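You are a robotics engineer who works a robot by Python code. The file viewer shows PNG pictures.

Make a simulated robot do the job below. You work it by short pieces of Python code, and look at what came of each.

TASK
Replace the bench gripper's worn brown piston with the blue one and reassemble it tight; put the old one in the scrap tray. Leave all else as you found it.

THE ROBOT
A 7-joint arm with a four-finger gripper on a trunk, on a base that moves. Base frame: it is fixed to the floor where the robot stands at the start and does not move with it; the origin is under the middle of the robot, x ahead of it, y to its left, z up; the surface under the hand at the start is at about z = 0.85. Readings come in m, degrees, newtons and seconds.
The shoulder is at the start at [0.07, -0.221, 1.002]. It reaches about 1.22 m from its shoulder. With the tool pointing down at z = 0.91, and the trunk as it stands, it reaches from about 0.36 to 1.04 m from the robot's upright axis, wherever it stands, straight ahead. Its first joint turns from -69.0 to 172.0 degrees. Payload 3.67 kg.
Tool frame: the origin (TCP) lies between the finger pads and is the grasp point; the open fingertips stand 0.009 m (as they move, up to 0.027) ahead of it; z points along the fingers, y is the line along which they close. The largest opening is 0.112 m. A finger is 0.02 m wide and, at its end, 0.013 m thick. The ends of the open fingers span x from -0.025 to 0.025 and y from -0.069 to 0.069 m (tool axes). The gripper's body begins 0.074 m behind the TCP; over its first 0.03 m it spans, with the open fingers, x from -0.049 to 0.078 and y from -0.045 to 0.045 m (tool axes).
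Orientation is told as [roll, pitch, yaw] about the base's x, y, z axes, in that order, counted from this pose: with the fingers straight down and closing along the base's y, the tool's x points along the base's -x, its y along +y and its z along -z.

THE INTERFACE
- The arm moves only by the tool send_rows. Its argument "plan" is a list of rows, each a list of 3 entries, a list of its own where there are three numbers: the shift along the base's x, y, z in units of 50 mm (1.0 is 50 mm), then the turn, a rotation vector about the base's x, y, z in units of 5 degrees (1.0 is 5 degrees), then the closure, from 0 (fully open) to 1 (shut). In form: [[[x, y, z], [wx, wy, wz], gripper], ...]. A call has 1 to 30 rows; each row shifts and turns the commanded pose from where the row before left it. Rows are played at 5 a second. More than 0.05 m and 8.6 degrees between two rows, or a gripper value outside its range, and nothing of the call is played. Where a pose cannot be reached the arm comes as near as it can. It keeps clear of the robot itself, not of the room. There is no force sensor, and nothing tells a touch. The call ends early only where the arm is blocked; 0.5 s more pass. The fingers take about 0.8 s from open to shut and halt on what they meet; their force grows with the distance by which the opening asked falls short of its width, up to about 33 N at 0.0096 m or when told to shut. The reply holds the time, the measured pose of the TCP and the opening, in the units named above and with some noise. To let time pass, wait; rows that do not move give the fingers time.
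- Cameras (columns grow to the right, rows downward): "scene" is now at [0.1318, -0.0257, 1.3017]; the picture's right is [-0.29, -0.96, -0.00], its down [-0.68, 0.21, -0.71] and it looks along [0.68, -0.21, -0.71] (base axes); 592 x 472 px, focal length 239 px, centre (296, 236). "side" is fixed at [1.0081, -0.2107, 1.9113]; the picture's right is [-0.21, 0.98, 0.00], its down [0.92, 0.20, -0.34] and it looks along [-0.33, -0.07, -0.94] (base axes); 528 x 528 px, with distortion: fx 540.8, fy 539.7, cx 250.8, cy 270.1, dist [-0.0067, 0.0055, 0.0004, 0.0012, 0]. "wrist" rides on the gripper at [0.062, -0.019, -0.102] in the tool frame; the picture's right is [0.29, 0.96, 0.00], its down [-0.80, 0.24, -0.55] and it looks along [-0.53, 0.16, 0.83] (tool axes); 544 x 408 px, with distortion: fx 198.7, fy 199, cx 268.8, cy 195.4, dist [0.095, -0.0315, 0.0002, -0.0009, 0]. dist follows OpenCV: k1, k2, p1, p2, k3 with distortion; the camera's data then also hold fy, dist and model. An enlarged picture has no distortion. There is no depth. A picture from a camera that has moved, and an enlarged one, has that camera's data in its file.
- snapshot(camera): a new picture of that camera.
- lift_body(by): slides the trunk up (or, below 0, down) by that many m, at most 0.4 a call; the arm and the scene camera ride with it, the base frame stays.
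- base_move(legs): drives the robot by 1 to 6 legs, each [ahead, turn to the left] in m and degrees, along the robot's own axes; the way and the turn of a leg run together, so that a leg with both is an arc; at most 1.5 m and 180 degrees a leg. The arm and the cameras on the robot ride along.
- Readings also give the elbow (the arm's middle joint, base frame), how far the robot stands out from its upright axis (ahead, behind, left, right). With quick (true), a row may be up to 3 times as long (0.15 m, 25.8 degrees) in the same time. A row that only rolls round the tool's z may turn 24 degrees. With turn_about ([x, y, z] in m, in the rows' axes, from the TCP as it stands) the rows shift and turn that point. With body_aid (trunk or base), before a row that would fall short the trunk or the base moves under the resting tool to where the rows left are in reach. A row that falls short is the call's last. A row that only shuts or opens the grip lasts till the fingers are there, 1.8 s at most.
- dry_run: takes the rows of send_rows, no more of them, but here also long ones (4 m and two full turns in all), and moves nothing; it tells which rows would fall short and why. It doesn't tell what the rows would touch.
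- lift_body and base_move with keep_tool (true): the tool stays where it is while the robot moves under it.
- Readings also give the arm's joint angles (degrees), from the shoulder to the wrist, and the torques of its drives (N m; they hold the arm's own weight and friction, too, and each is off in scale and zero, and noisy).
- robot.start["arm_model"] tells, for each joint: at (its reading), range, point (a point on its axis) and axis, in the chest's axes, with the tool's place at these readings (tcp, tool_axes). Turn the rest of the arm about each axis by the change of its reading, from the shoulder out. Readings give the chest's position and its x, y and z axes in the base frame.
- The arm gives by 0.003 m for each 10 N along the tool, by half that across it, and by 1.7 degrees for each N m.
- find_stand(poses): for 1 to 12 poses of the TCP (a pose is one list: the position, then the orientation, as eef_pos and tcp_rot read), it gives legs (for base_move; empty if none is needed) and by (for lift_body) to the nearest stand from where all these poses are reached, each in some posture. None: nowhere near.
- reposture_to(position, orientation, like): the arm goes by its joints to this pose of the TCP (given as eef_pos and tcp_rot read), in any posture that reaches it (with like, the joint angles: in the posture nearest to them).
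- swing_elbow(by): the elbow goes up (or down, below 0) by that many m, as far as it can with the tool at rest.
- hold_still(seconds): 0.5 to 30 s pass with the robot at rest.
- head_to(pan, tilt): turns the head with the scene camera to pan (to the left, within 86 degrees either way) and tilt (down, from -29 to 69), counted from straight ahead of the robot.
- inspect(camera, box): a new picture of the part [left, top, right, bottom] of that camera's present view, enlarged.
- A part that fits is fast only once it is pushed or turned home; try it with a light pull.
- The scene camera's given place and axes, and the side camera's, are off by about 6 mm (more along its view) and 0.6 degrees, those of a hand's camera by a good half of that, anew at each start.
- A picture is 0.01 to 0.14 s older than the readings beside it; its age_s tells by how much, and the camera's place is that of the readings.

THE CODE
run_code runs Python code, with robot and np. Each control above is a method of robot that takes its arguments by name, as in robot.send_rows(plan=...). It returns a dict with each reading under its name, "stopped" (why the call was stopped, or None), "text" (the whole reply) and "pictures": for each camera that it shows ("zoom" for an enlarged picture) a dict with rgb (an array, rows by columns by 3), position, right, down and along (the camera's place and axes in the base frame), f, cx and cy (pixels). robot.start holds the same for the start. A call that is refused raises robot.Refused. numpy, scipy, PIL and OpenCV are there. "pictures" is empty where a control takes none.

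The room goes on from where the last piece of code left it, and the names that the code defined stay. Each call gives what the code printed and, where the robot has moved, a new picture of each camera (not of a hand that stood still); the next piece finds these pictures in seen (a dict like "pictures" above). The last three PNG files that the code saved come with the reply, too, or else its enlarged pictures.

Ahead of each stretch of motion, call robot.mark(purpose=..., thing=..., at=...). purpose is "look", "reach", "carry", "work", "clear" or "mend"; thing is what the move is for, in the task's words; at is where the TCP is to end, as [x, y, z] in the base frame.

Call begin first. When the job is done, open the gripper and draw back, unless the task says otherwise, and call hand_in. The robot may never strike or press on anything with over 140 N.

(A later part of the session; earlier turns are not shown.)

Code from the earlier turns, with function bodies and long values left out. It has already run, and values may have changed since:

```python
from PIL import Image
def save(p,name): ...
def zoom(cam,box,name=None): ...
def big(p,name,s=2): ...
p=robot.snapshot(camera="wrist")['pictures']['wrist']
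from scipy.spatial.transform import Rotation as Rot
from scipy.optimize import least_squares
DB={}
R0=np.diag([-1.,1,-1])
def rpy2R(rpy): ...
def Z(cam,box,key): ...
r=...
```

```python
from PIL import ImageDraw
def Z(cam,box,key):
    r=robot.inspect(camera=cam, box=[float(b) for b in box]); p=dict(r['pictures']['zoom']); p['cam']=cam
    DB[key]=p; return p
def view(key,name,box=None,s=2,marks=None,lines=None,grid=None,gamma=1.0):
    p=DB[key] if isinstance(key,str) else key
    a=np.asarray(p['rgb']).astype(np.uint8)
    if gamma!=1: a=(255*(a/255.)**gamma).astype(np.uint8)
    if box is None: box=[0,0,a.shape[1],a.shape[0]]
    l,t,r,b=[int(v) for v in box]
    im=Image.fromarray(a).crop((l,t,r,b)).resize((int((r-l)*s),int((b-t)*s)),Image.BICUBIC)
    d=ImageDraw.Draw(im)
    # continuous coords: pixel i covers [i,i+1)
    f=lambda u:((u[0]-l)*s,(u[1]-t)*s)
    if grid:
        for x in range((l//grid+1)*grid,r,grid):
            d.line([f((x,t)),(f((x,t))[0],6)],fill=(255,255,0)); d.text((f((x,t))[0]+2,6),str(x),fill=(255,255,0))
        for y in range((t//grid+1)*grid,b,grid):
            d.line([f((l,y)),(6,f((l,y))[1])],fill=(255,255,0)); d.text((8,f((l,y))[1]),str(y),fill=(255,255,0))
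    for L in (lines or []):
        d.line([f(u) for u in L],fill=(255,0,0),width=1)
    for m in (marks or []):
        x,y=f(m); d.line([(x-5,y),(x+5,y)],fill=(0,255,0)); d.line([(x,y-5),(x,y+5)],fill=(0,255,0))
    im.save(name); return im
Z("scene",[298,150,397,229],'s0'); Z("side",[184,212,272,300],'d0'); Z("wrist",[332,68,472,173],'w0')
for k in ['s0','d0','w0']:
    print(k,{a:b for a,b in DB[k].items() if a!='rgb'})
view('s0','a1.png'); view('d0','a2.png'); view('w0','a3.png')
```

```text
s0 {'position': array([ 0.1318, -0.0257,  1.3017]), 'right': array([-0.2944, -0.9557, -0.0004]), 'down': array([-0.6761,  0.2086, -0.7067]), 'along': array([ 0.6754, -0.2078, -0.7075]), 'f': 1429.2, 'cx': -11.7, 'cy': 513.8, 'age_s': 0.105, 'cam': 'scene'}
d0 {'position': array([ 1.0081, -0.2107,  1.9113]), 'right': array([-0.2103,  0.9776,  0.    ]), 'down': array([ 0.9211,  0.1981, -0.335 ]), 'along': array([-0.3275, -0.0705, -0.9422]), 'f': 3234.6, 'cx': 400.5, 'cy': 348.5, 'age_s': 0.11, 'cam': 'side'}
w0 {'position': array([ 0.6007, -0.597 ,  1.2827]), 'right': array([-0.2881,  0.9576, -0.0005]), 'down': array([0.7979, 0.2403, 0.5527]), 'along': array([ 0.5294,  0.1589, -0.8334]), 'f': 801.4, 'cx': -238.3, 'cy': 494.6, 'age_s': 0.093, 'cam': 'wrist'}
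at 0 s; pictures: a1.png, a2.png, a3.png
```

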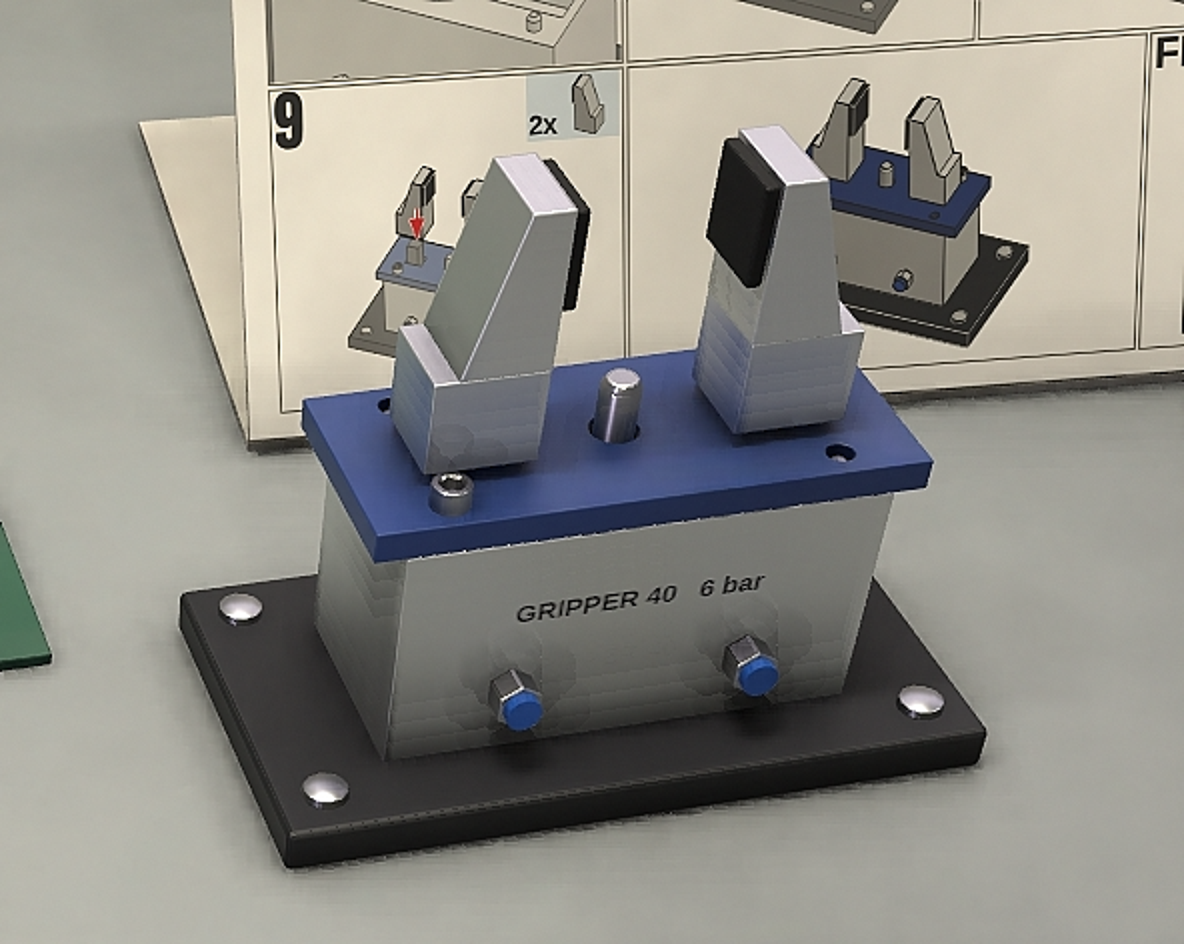

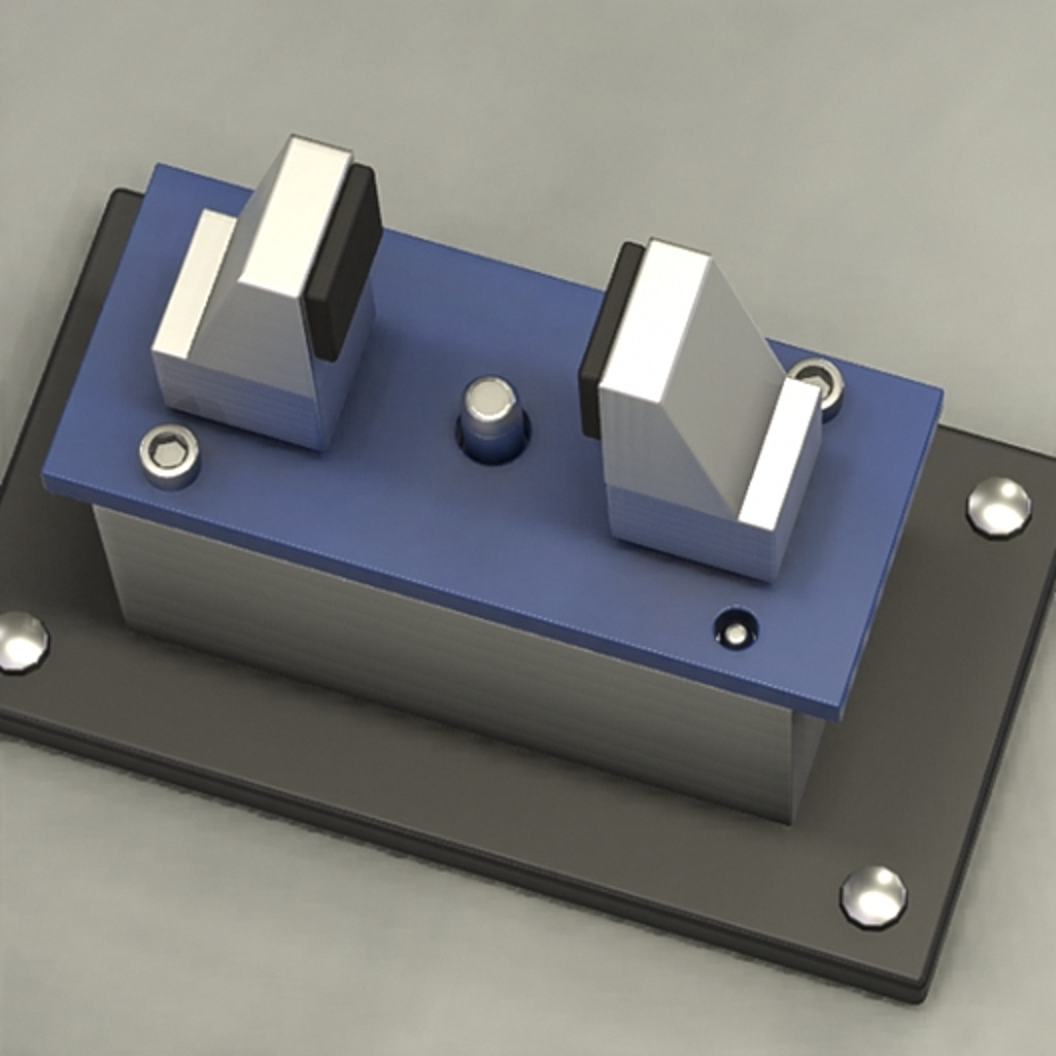

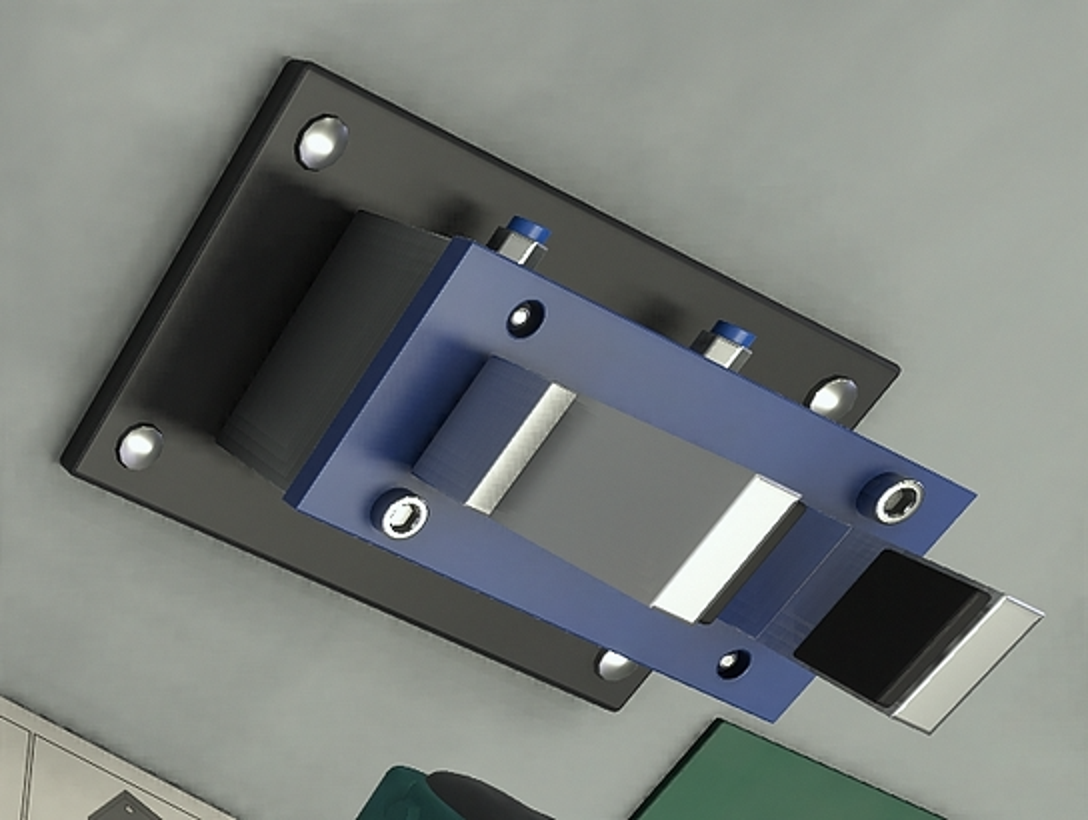

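```python
OBS={}
def add(key,d,s=2,off=(0,0)):
    for n,u in d.items(): OBS[(key,n)]=np.array(u,float)/s+np.array(off)
add('s0',dict(cFL=(377,537),cFR=(932,462),cBL=(303,401),jLFL=(533,213),jLFR=(576,208),jLBL=(494,157),jLBR=(536,153),jRFL=(785,183),jRFR=(828,179),jRBL=(739,129),jRBR=(779,125),sL=(452,483),rod=(622,378),hFL=(386,759),hFR=(841,693),hBL=(315,622),rFL=(326,789),rFR=(921,701),rBL=(240,608),oFR=(840,453)))
add('d0',dict(cFR=(158,163),cFL=(943,391),cBL=(839,706),cBR=(43,473),jRFR=(293,135),jRFL=(353,151),jRBL=(299,294),jRBR=(240,278),jLFR=(651,238),jLFL=(712,255),jLBL=(661,402),jLBR=(600,386),sR=(169,452),sL=(817,386),rod=(490,398),hBL=(792,825),hBR=(127,627),rFL=(999,507),rBL=(874,896),rBR=(18,642),oBL=(736,628)))
add('w0',dict(cFR=(472,241),cFL=(977,495),cBL=(774,722),cBR=(298,508),jRFR=(756,475),jRFL=(802,497),jRBL=(696,623),jRBR=(650,604),jLFR=(1005,596),jLFL=(1044,615),jLBL=(931,734),jLBR=(893,715),sR=(405,517),sL=(899,500),hFR=(360,210),hBR=(217,440),rFR=(322,142),rBR=(140,446),rFL=(833,399),oFR=(526,318),oBL=(733,664)))
CAL={c:np.zeros(6) for c in ['scene','side','wrist']}   # offset in the camera's own frame: t(3), rotvec(3)
def campose(p,cal=None):
    cal=CAL if cal is None else cal
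    R=np.stack([p['right'],p['down'],p['along']],1); U,_,Vt=np.linalg.svd(R); R=U@Vt
    c=cal[p['cam']]
    return np.array(p['position'])+R@c[:3], R@Rot.from_rotvec(c[3:]).as_matrix()
def proj(p,X,cal=None):
    p=DB[p] if isinstance(p,str) else p
    o,R=campose(p,cal); q=(np.asarray(X,float)-o)@R
    return np.stack([p['cx']+p['f']*q[...,0]/q[...,2],p['cy']+p['f']*q[...,1]/q[...,2]],-1)
def ray(p,u,cal=None):
    p=DB[p] if isinstance(p,str) else p
    o,R=campose(p,cal); d=R@np.array([(u[0]-p['cx'])/p['f'],(u[1]-p['cy'])/p['f'],1]); return o,d/np.linalg.norm(d)
def onz(p,u,z,s=1):
    o,d=ray(p,np.array(u)/s); return o+d*(z-o[2])/d[2]
def tri(obs):
    A=np.zeros((3,3));b=np.zeros(3)
    for k,u in obs:
        o,d=ray(k,u);M=np.eye(3)-np.outer(d,d);A+=M;b+=M@o
    return np.linalg.solve(A,b)
def bundle():
    names=sorted({n for (_,n) in OBS if sum(1 for (_,m) in OBS if m==n)>1})
    X0=np.array([tri([(k,u) for (k,m),u in OBS.items() if m==n]) for n in names])
    cams=['scene','side','wrist']; sig={'scene':(0.004,0.006),'side':(0.004,0.006),'wrist':(0.002,0.0035)}
    def f(x):
        cal={c:x[6*i:6*i+6] for i,c in enumerate(cams)}; X=x[18:].reshape(-1,3); r=[]
        for (k,n),u in OBS.items():
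            if n in names: r+=list((proj(k,X[names.index(n)],cal)-u)/0.6)
        for c in cams: r+=list(cal[c][:3]/sig[c][0])+list(cal[c][3:]/sig[c][1])
        P=dict(zip(names,X))
        for g in [['cFL','cFR','cBL','cBR'],['jLFL','jLBR','jRFR','jRBL']]:
            r+=[(P[a][2]-P[g[0]][2])/0.0002 for a in g[1:]]
        return np.array(r)
    s=least_squares(f,np.r_[np.concatenate([CAL[c] for c in cams]),X0.ravel()],x_scale=0.001)
    for i,c in enumerate(cams): CAL[c]=s.x[6*i:6*i+6]
    print('rms',np.sqrt(np.mean(s.fun**2)),CAL)
    return dict(zip(names,s.x[18:].reshape(-1,3)))
P=bundle()
for n in P: print(n,P[n])
c=np.mean([P[n] for n in ['cFL','cFR','cBL','cBR']],0); e=(P['cFL']-P['cFR']+P['cBL']-P['cBR'])/2; e2=(P['cBL']-P['cFL']+P['cBR']-P['cFR'])/2
print(c,np.linalg.norm(e),np.linalg.norm(e2),np.degrees(np.arctan2(-e[0],e[1])),np.degrees(np.arctan2(e2[1],e2[0])))
th=np.arctan2(-e[0],e[1]); Rg=Rot.from_rotvec([0,0,th]).as_matrix()
for n in P: print(n,np.round((P[n]-c)@Rg*1000,1))
```

```text
rms 0.5325692393132389 {'scene': array([-0.0003, -0.0008, -0.0091,  0.0042,  0.0008,  0.0078]), 'side': array([ 0.0022, -0.0014,  0.0058, -0.0009,  0.0018, -0.0019]), 'wrist': array([-0.0015,  0.0013,  0.0015,  0.0028, -0.0027,  0.0001])}
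cBL [ 0.6671 -0.2736  0.933 ]
cBR [ 0.6552 -0.4076  0.933 ]
cFL [ 0.6103 -0.2685  0.933 ]
cFR [ 0.5982 -0.4029  0.9329]
hBL [ 0.6663 -0.2816  0.8662]
hBR [ 0.6558 -0.4002  0.8667]
hFR [ 0.5991 -0.395   0.8663]
jLBL [ 0.6483 -0.3057  1.0003]
jLBR [ 0.6475 -0.3154  1.0001]
jLFL [ 0.6232 -0.3034  1.0001]
jLFR [ 0.6224 -0.3131  1.0002]
jRBL [ 0.6428 -0.3632  1.0002]
jRBR [ 0.6421 -0.3729  0.9998]
jRFL [ 0.618  -0.3609  1.0003]
jRFR [ 0.6172 -0.3708  1.    ]
oBL [ 0.6578 -0.2927  0.9334]
oFR [ 0.6075 -0.384   0.9332]
rBL [ 0.6762 -0.2652  0.8675]
rBR [ 0.6625 -0.4178  0.8666]
rFL [ 0.6028 -0.2588  0.8673]
rFR [ 0.5892 -0.4116  0.8671]
rod [ 0.6327 -0.3382  0.9472]
sL [ 0.6161 -0.2886  0.9388]
sR [ 0.6494 -0.3877  0.9389]
[ 0.6327 -0.3382  0.933 ] 0.1347447200003543 0.05705821751502277 -5.118685072675385 -4.953343958915431
cBL [28.5 67.3  0. ]
cBR [ 28.6 -67.2   0. ]
cFL [-28.5  67.4  -0. ]
cFR [-28.6 -67.6  -0.1]
hBL [ 28.5  59.4 -66.8]
hBR [ 28.5 -59.7 -66.3]
hFR [-28.4 -59.6 -66.7]
jLBL [12.7 33.7 67.3]
jLBR [12.7 24.1 67.1]
jLFL [-12.5  33.8  67.1]
jLFR [-12.5  24.1  67.2]
jRBL [ 12.3 -24.   67.2]
jRBR [ 12.5 -33.7  66.8]
jRFL [-12.6 -23.9  67.3]
jRFR [-12.5 -33.8  67. ]
oBL [20.9 47.6  0.4]
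oFR [-21.  -47.8   0.2]
rBL [ 36.8  76.6 -65.5]
rBR [ 36.8 -76.7 -66.4]
rFL [-36.9  76.4 -65.7]
rFR [-36.7 -77.  -65.9]
rod [ 0.  -0.1 14.2]
sL [-20.9  48.    5.8]
sR [ 21.1 -47.8   5.9]
at 0 s; pictures: none, as the robot has not moved
```

```python
Z("wrist",[95,85,215,220],'wf0'); Z("wrist",[325,155,455,300],'wf1')
view('wf0','a1.png',s=2,gamma=0.6); view('wf1','a2.png',s=2,gamma=0.6)
p=DB['w0']; 
Rt=rpy2R(robot.start['tcp_rot']); 
Rc=np.stack([p['right'],p['down'],p['along']],1)
print(Rt.T@Rc, Rt.T@(p['position']-np.array(robot.start['eef_pos'])), robot.start['eef_pos'],robot.start['tcp_rot'])
print(robot.start['text'])
```

```text
[[ 0.2881 -0.7979 -0.5294]
 [ 0.9576  0.2393  0.1604]
 [-0.0012 -0.5531  0.8331]] [ 0.0637 -0.0189 -0.1015] [0.6644, -0.5783, 1.1812] [-0.1, 0.0, 0.0]
t: 0.0
eef_pos: [0.6644, -0.5783, 1.1812]
tcp_rot: [-0.1, 0.0, 0.0]
opening: 0.112
joint angles: [163.6, 13.3, -25.6, 82.5, -4.5, -77.0, -27.3]
joint torques: [27.69, -19.65, 0.7, -16.19, -0.07, -0.05, 0.04]
elbow: [0.2442, -0.3565, 1.4758]
trunk travel left (down, up): [-0.45, 0.39]
robot x, y, heading: [0.0017, -0.0013, 0.2]
stands out: [0.723, 0.28, 0.3, 0.656]
chest position: [0.0012, -0.0011, 1.0026]
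chest axes: [[1.0, 0.0, -0.0001], [0.0, 1.0, 0.0005], [0.0001, -0.0005, 1.0]]
head pan, tilt: [-17.1, 45.0]
at 0 s; pictures: a1.png, a2.png
```

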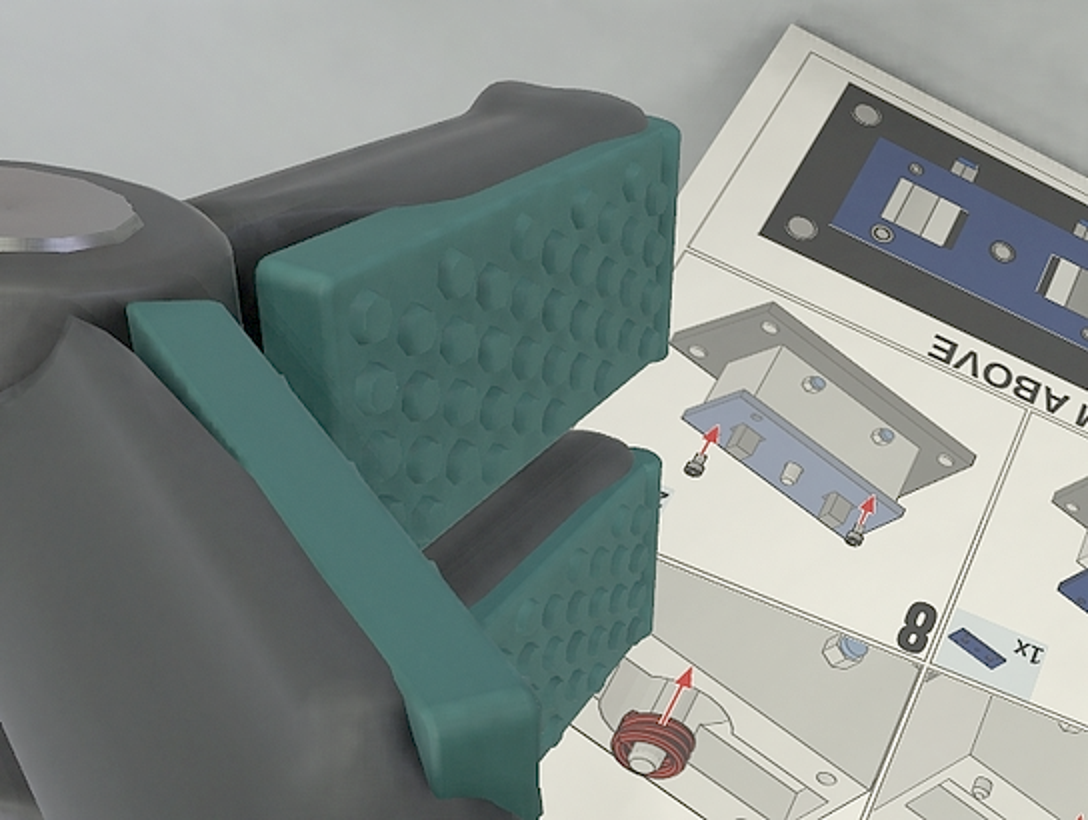

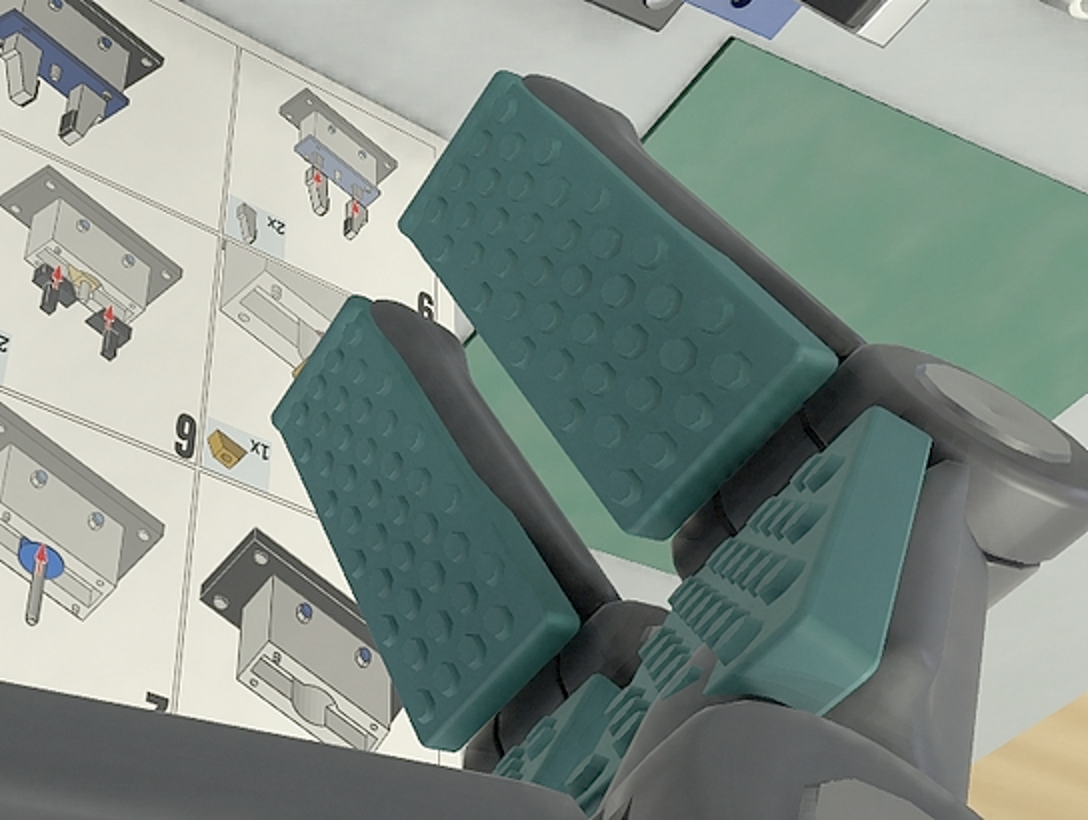

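```python
pts=[('wf0',(682,120),(.025,-.056,0)),('wf0',(668,358),(.005,-.056,0)),('wf0',(662,451),(-.005,-.056,0)),('wf0',(652,638),(-.025,-.056,0)),
('wf1',(498,68),(.025,.056,0)),('wf1',(396,226),(.005,.056,0)),('wf1',(349,293),(-.005,.056,0)),('wf1',(270,417),(-.025,.056,0)),
('wf0',(330,283),(.025,-.056,1)),('wf1',(805,360),(.025,.056,1)),('wf1',(630,537),(.005,.056,1)),('wf1',(560,620),(-.005,.056,1)),('wf1',(430,750),(-.025,.056,1))]
Rtc=Rt.T@Rc; U,_,Vt=np.linalg.svd(Rtc); Rtc=U@Vt
def f(x):
    R=Rtc@Rot.from_rotvec(x[3:6]).as_matrix(); r=[]
    for k,u,X in pts:
        p=DB[k]; xx=X[0]; 
        if abs(xx)<0.01: xx=np.sign(xx)*x[7]
        X=np.array([xx,X[1],0.009-X[2]*x[6]]); q=(X-x[:3])@R
        r+=[p['cx']+p['f']*q[0]/q[2]-u[0]/2,p['cy']+p['f']*q[1]/q[2]-u[1]/2]
    return np.r_[r,x[3:6]/0.004]
s=least_squares(f,[0.062,-0.019,-0.102,0,0,0,0.045,0.005]); print(s.x,np.round(s.fun,1))
Z("scene",[214,200,313,279],'s0p'); Z("side",[316,213,404,301],'d0p')
Z("scene",[493,155,592,234],'s0k')
view('s0p','a1.png'); view('d0p','a2.png'); view('s0k','a3.png')
```

```text
[ 0.0539 -0.02   -0.0983  0.0099  0.0038  0.0037  0.0462  0.0048] [-1.7  0.4 -1.4 -0.6 -1.2  1.3 -1.3 -2.8  1.1 -2.5  0.2 -1.4  2.  -1.4  0.6 -0.4  3.8  1.7  3.8 -5.9 -1.5  3.6 -3.3  0.9 -4.3  5.6  2.5  1.   0.9]
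at 0 s; pictures: a1.png, a2.png, a3.png
```

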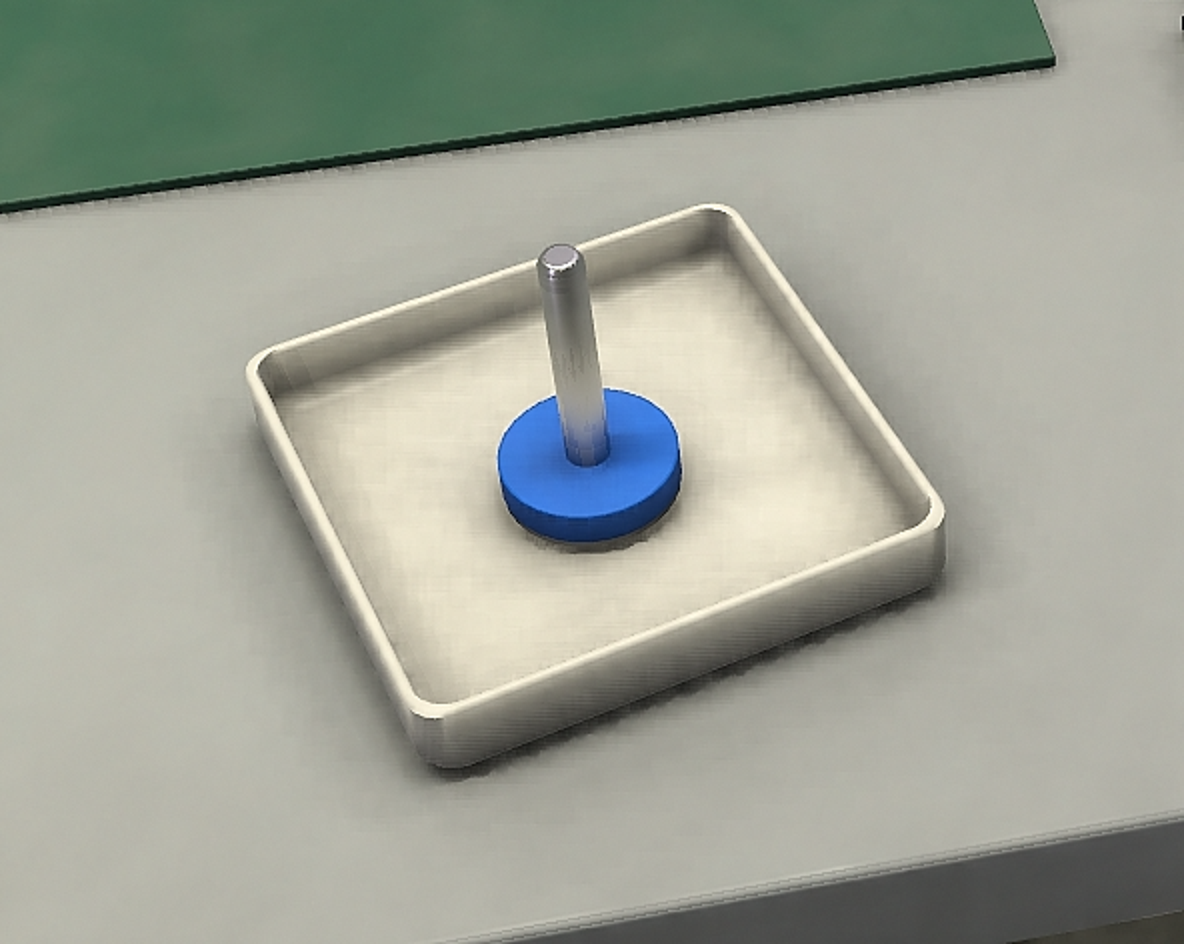

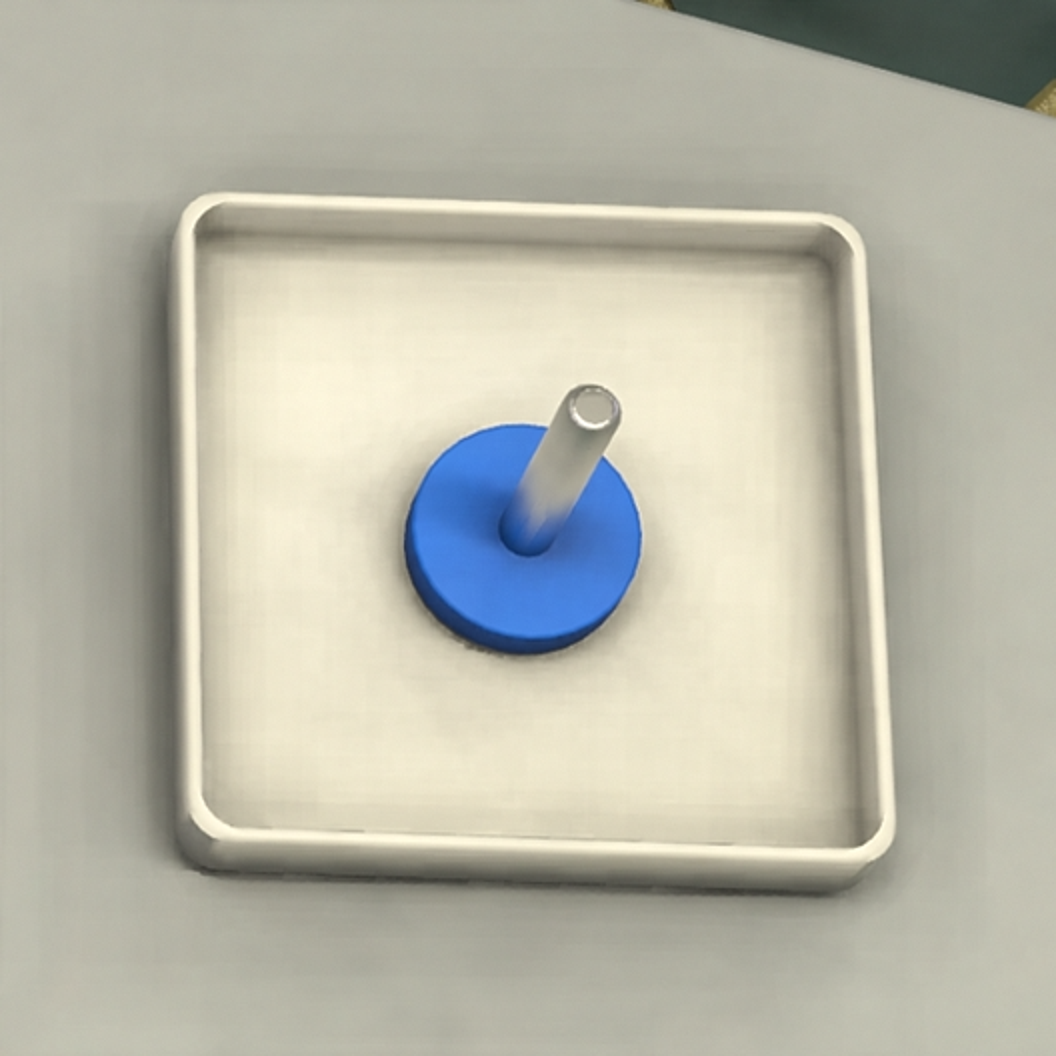

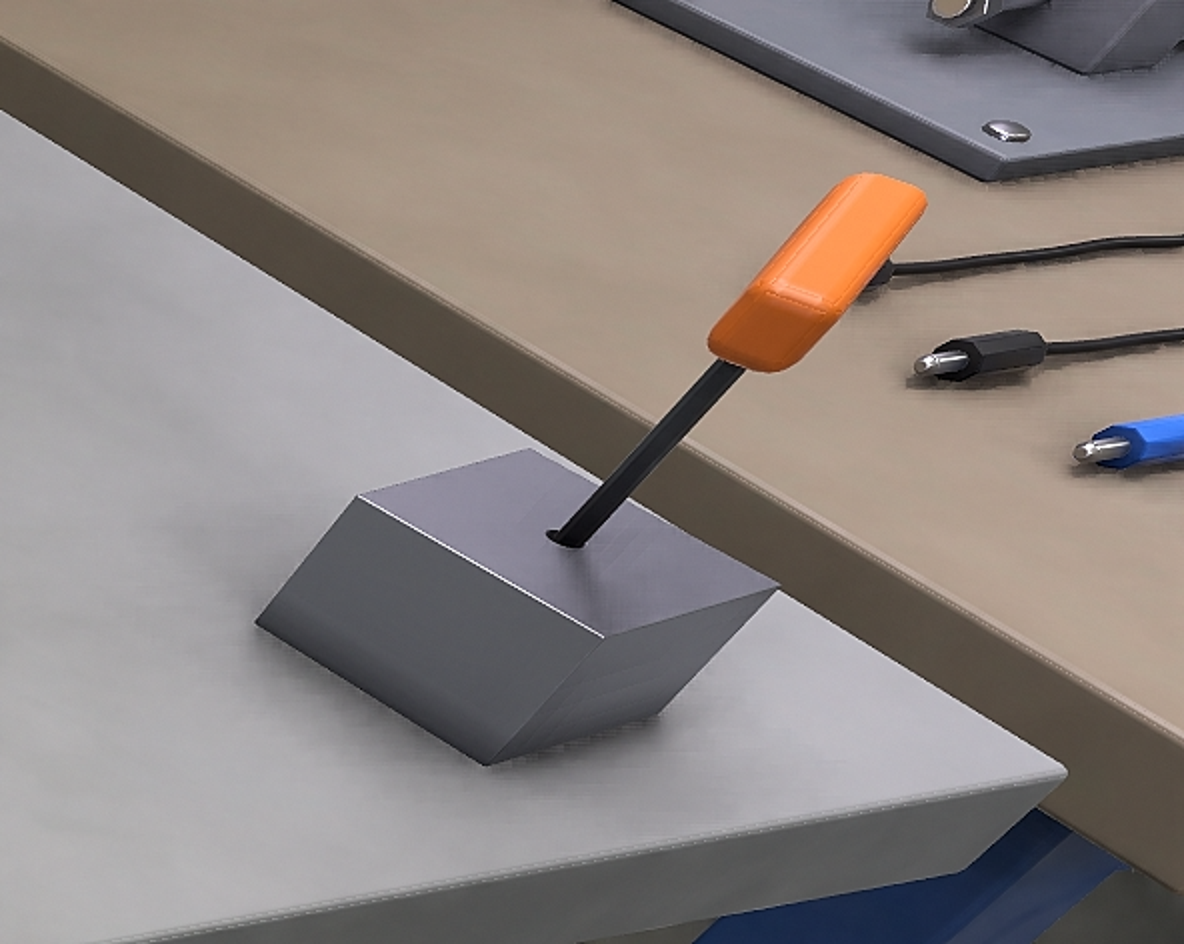

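```python
def full(cam,key):
    p=dict(robot.snapshot(camera=cam)['pictures'][cam]); p['cam']=cam; DB[key]=p; return p
full('scene','S0'); full('side','D0')
add('s0p',dict(prod=(561,257),pbase=(589,451))); add('d0p',dict(prod=(595,406),pbase=(526,530)))
P=bundle(); print(P['prod'],P['pbase'],P['rod'],P['cFL'])
for n,a,b in [('matFL',(203,218),(424,340)),('matFR',(302,204),(280,297)),('matBL',(206,173),(398,472)),('matBR',(287,165),(241,423)),('boardTL',(315,86),(187,373)),('boardBL',(319,187),(230,321))]:
    print(n,tri([('S0',a),('D0',b)]))
zt=0.856
for u in [(56,388),(131,412),(107,476),(27,452)]: print('red',onz('D0',u,zt+0.03))
print('boardfoot',onz('D0',(192,414),zt),onz('S0',(437,178),zt))
for u in [(255,623),(486,766),(659,713)]: print('block',onz('s0k',u,zt,2))
def onvert(k,u,xy,s=1):
    o,d=ray(k,np.array(u)/s); t=((np.array(xy[:2])-o[:2])@d[:2])/(d[:2]@d[:2]); return o+t*d
b=onz('s0k',(486,766),zt,2); h=onvert('s0k',(604,637),b,2); print(h)
hole=onz('s0k',(567,539),h[2],2); print('hole',hole)
print('handle top',onvert('s0k',(842,238),hole,2))
zz=onvert('s0k',(842,238),hole,2)[2]
for u in [(762,287),(832,308),(860,175),(922,192)]: print(onz('s0k',u,zz,2))
print('coverbottom',onvert('s0',(374,562),P['cFL'],2),onvert('s0',(927,487),P['cFR'],2))
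print('jaw block top',tri([('s0',np.array((436,384))/2),('d0',np.array((821,387))/2)]),'bottom',tri([('d0',np.array((774,582))/2),('s0',np.array((391,421))/2)]))
print('basecorner',onvert('s0',(287,868),onz('s0',(289,833),0.8665,2),2))
for u in [(498,457),(681,457)]: print(onz('s0p',u,P['pbase'][2],2))
```

```text
rms 0.5235363050141602 {'scene': array([-0.0003, -0.0007, -0.009 ,  0.0045,  0.0007,  0.0076]), 'side': array([ 0.0019, -0.0014,  0.0057, -0.0009,  0.0022, -0.0019]), 'wrist': array([-0.0014,  0.0014,  0.0015,  0.0028, -0.0025,  0.0002])}
[ 0.569  -0.0715  0.9253] [ 0.5693 -0.0717  0.869 ] [ 0.6326 -0.3382  0.9474] [ 0.6103 -0.2684  0.9331]
matFL [0.7114 0.0775 0.8596]
matFR [ 0.6852 -0.2159  0.8607]
matBL [0.9646 0.0571 0.8622]
matBR [ 0.9406 -0.2401  0.8565]
boardTL [ 0.9046 -0.3253  1.1204]
boardBL [ 0.7557 -0.3014  0.861 ]
red [ 0.9541 -0.5877  0.886 ]
red [ 0.9663 -0.4394  0.886 ]
red [ 1.0805 -0.4496  0.886 ]
red [ 1.0723 -0.6012  0.886 ]
boardfoot [ 0.9444 -0.3329  0.856 ] [ 0.6877 -0.7202  0.856 ]
block [ 0.4786 -0.8263  0.856 ]
block [ 0.4198 -0.828   0.856 ]
block [ 0.4216 -0.8872  0.856 ]
[ 0.4197 -0.8281  0.8951]
hole [ 0.45   -0.8572  0.8951]
handle top [ 0.4486 -0.8577  0.977 ]
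[ 0.4395 -0.8206  0.977 ]
[ 0.429 -0.826  0.977]
[ 0.4667 -0.89    0.977 ]
[ 0.4571 -0.8952  0.977 ]
coverbottom [ 0.6103 -0.2684  0.926 ] [ 0.598  -0.403   0.9261]
jaw block top [ 0.6248 -0.2859  0.9605] bottom [ 0.6493 -0.2882  0.9354]
basecorner [ 0.5914 -0.245   0.8555]
[ 0.5735 -0.0524  0.869 ]
[ 0.5614 -0.0902  0.869 ]
at 0 s; pictures: none, as the robot has not moved
```

```python
GC=np.array([0.6326,-0.3382,0.933]); GY=-5.05
def G(x,y,z):
    return GC+Rot.from_euler('z',GY,degrees=True).apply(np.array([x,y,z])/1000.)
def toG(X):
    return Rot.from_euler('z',-GY,degrees=True).apply(np.asarray(X)-GC)*1000
CMD=dict(p=np.array(robot.start['eef_pos']),yaw=0.0,g=0.0)
LOG=[]
def gop(w): return float(np.clip(1-w/112.,0,1))
def send(rows,**kw):
    r=robot.send_rows(plan=rows,**kw)
    for d,w,g in rows:
        CMD['p']=CMD['p']+np.array(d)*0.05; CMD['yaw']+=w[2]*5; CMD['g']=g
    LOG.append((dict(CMD),{k:v for k,v in r.items() if k!='pictures'}))
    global LAST; LAST=r
    return r
def rep(r=None):
    r=r or LAST
    print('t',r['t'],'stop',r['stopped'],'| cmdG',np.round(toG(CMD['p']),1),'yaw',round(CMD['yaw'],1),'| measG',np.round(toG(r['eef_pos']),1),r['tcp_rot'],'open',r['opening'])
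    print('   q',r['joint angles'],'tau',r['joint torques'],'chest z',r['chest position'][2])
def plan(wps,yaw=None,g=None,v=0.04,acc=0.014,rad=0.03,yr=(0,1),gr=(0,1),vend=None,wmax=8.0):
    pts=[CMD['p'].copy()]+[np.array(w,float) for w in wps]
    path=[pts[0]]
    for i in range(1,len(pts)-1):
        a,b,c=pts[i-1],pts[i],pts[i+1]; la=np.linalg.norm(b-a); lc=np.linalg.norm(c-b)
        ra=min(rad,la*(0.5 if i>1 else 0.9)); rc=min(rad,lc*(0.5 if i<len(pts)-2 else 0.9))
        p0=b+(a-b)/la*ra; p1=b+(c-b)/lc*rc
        for t in np.linspace(0,1,12): path.append((1-t)**2*p0+2*t*(1-t)*b+t*t*p1)
    path.append(pts[-1]); path=np.array(path)
    s=np.r_[0,np.cumsum(np.linalg.norm(np.diff(path,axis=0),axis=1))]; L=s[-1]
    dy=0 if yaw is None else yaw-CMD['yaw']; g1=CMD['g'] if g is None else g
    for n in range(1,200):
        w=np.array([min(v,acc*(i+0.7),acc*(n-i-0.3)) for i in range(n)])
        if w.sum()<L: continue
        fr=np.r_[0,np.cumsum(w)]/w.sum()
        yy=np.clip((fr-yr[0])/(yr[1]-yr[0]),0,1)*dy
        if np.abs(np.diff(yy)).max()<=wmax: break
    Pn=np.stack([np.interp(fr*L,s,path[:,k]) for k in range(3)],1)
    gg=CMD['g']+(g1-CMD['g'])*np.clip((fr-gr[0])/(gr[1]-gr[0]),0,1)
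    return [[list(map(float,(Pn[i+1]-Pn[i])/0.05)),[0.,0.,float((yy[i+1]-yy[i])/5)],float(gg[i+1])] for i in range(n)]
def go(wps,purpose=None,thing=None,dry=False,**kw):
    rows=plan(wps,**kw)
    if dry: print(len(rows),robot.dry_run(plan=rows[:30])['text']); return
    if purpose: robot.mark(purpose=purpose,thing=thing,at=[float(v) for v in wps[-1]])
    for i in range(0,len(rows),30):
        r=send(rows[i:i+30])
        if r['stopped']: break
    rep(r); return r
def grip(g,n=1):
    r=send([[[0,0,0],[0,0,0],float(g)]]*n); rep(r); return r
YW=-90+GY
go([G(0,-37,160),G(0,-37,115)],yaw=YW,g=gop(50),yr=(0,0.9),rad=0.05,dry=True)
r=go([G(0,-37,160),G(0,-37,115)],'reach','right jaw of the bench gripper',yaw=YW,g=gop(50),yr=(0,0.9),rad=0.05)
print(r['text'])
```

```text
16 every row is in reach
t 4.0 stop None | cmdG [  0. -37. 115.] yaw -95.0 | measG [  0.7 -36.2 115.8] [0.1, 0.2, -95.1] open 0.0499
   q [160.1, -13.2, -29.9, 109.3, 24.1, -61.3, 57.5] tau [27.67, 0.42, -7.14, -13.79, -0.11, -0.1, 0.0] chest z 1.0029
t: 4.0
eef_pos: [0.6301, -0.3743, 1.0488]
tcp_rot: [0.1, 0.2, -95.1]
opening: 0.0499
joint angles: [160.1, -13.2, -29.9, 109.3, 24.1, -61.3, 57.5]
joint torques: [27.67, 0.42, -7.14, -13.79, -0.11, -0.1, 0.0]
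elbow: [0.2726, -0.1216, 1.473]
joints allow a turn about the tool's z of: [0.0, -300.0]
trunk travel left (down, up): [-0.45, 0.39]
robot x, y, heading: [0.0017, -0.0013, 0.2]
stands out: [0.696, 0.28, 0.3, 0.441]
chest position: [0.0011, -0.0009, 1.0029]
chest axes: [[1.0, 0.0, 0.0], [0.0, 1.0, 0.0003], [0.0, -0.0003, 1.0]]
head pan, tilt: [-17.1, 45.0]
at 4 s; pictures: scene, wrist, side
```

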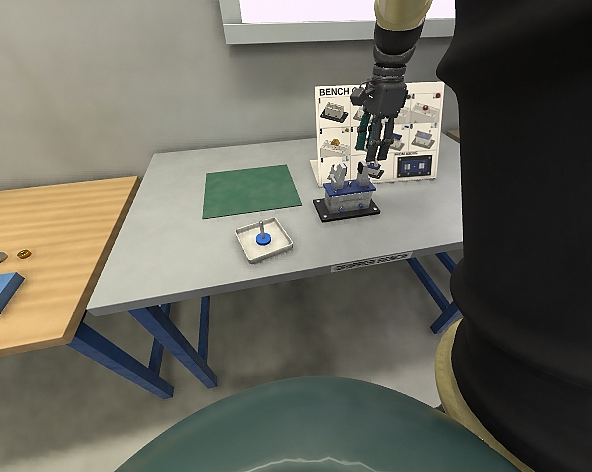

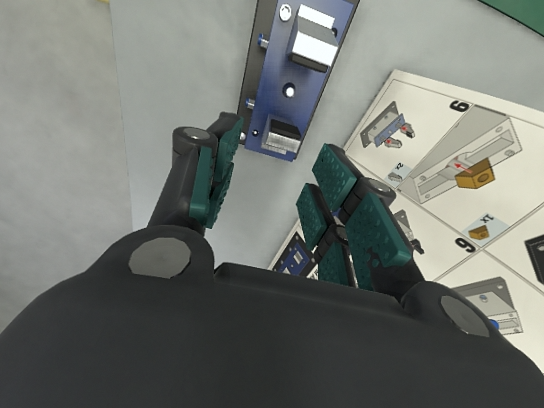

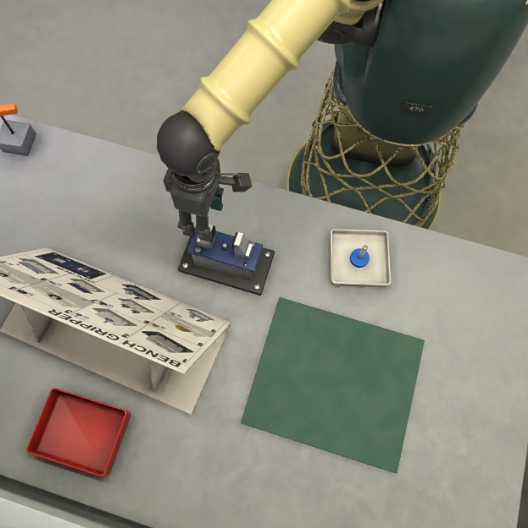

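```python
def Z(cam,box,key):
    r=robot.inspect(camera=cam, box=[float(b) for b in box]); p=dict(r['pictures']['zoom']); p['cam']=cam
    p['cmd']=dict(CMD); p['meas']=(np.array(LAST['eef_pos']),np.array(LAST['tcp_rot']),LAST['opening'])
    DB[key]=p; return p
Z("wrist",[215,0,385,170],'w1'); Z("wrist",[180,100,380,250],'wf2'); Z("scene",[315,105,414,184],'s1f')
view('w1','a1.png',s=2); view('wf2','a2.png',s=2,gamma=0.6); view('s1f','a3.png',s=2,gamma=0.7)
p=DB['w1']; Rt=rpy2R(LAST['tcp_rot']); Rc=np.stack([p['right'],p['down'],p['along']],1)
print(Rt.T@Rc, Rt.T@(p['position']-np.array(LAST['eef_pos'])), Rt.T@(p['position']-CMD['p']))
print({k:v for k,v in DB['s1f'].items() if k!='rgb'})
for w in [10,-10]: print(robot.dry_run(plan=[[[0,0,0],[0,0,w],0.5]])['text'])
```

```text
[[ 0.289  -0.7953 -0.533 ]
 [ 0.9573  0.2412  0.1592]
 [ 0.0019 -0.5562  0.8311]] [ 0.0611 -0.0209 -0.1011] [ 0.0619 -0.0202 -0.1019]
{'position': array([ 0.1317, -0.0255,  1.302 ]), 'right': array([-0.2944, -0.9557, -0.0003]), 'down': array([-0.676 ,  0.2085, -0.7068]), 'along': array([ 0.6755, -0.2079, -0.7074]), 'f': 1429.2, 'cx': -113.3, 'cy': 782.7, 'age_s': 0.116, 'cam': 'scene', 'cmd': {'p': array([ 0.6293, -0.3751,  1.048 ]), 'yaw': -95.05, 'g': 0.5535714285714286}, 'meas': (array([ 0.6301, -0.3743,  1.0488]), array([  0.1,   0.2, -95.1]), 0.0499)}
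every row is in reach
every row is in reach
at 4 s; pictures: scene, wrist, side, a1.png, a2.png, a3.png
```

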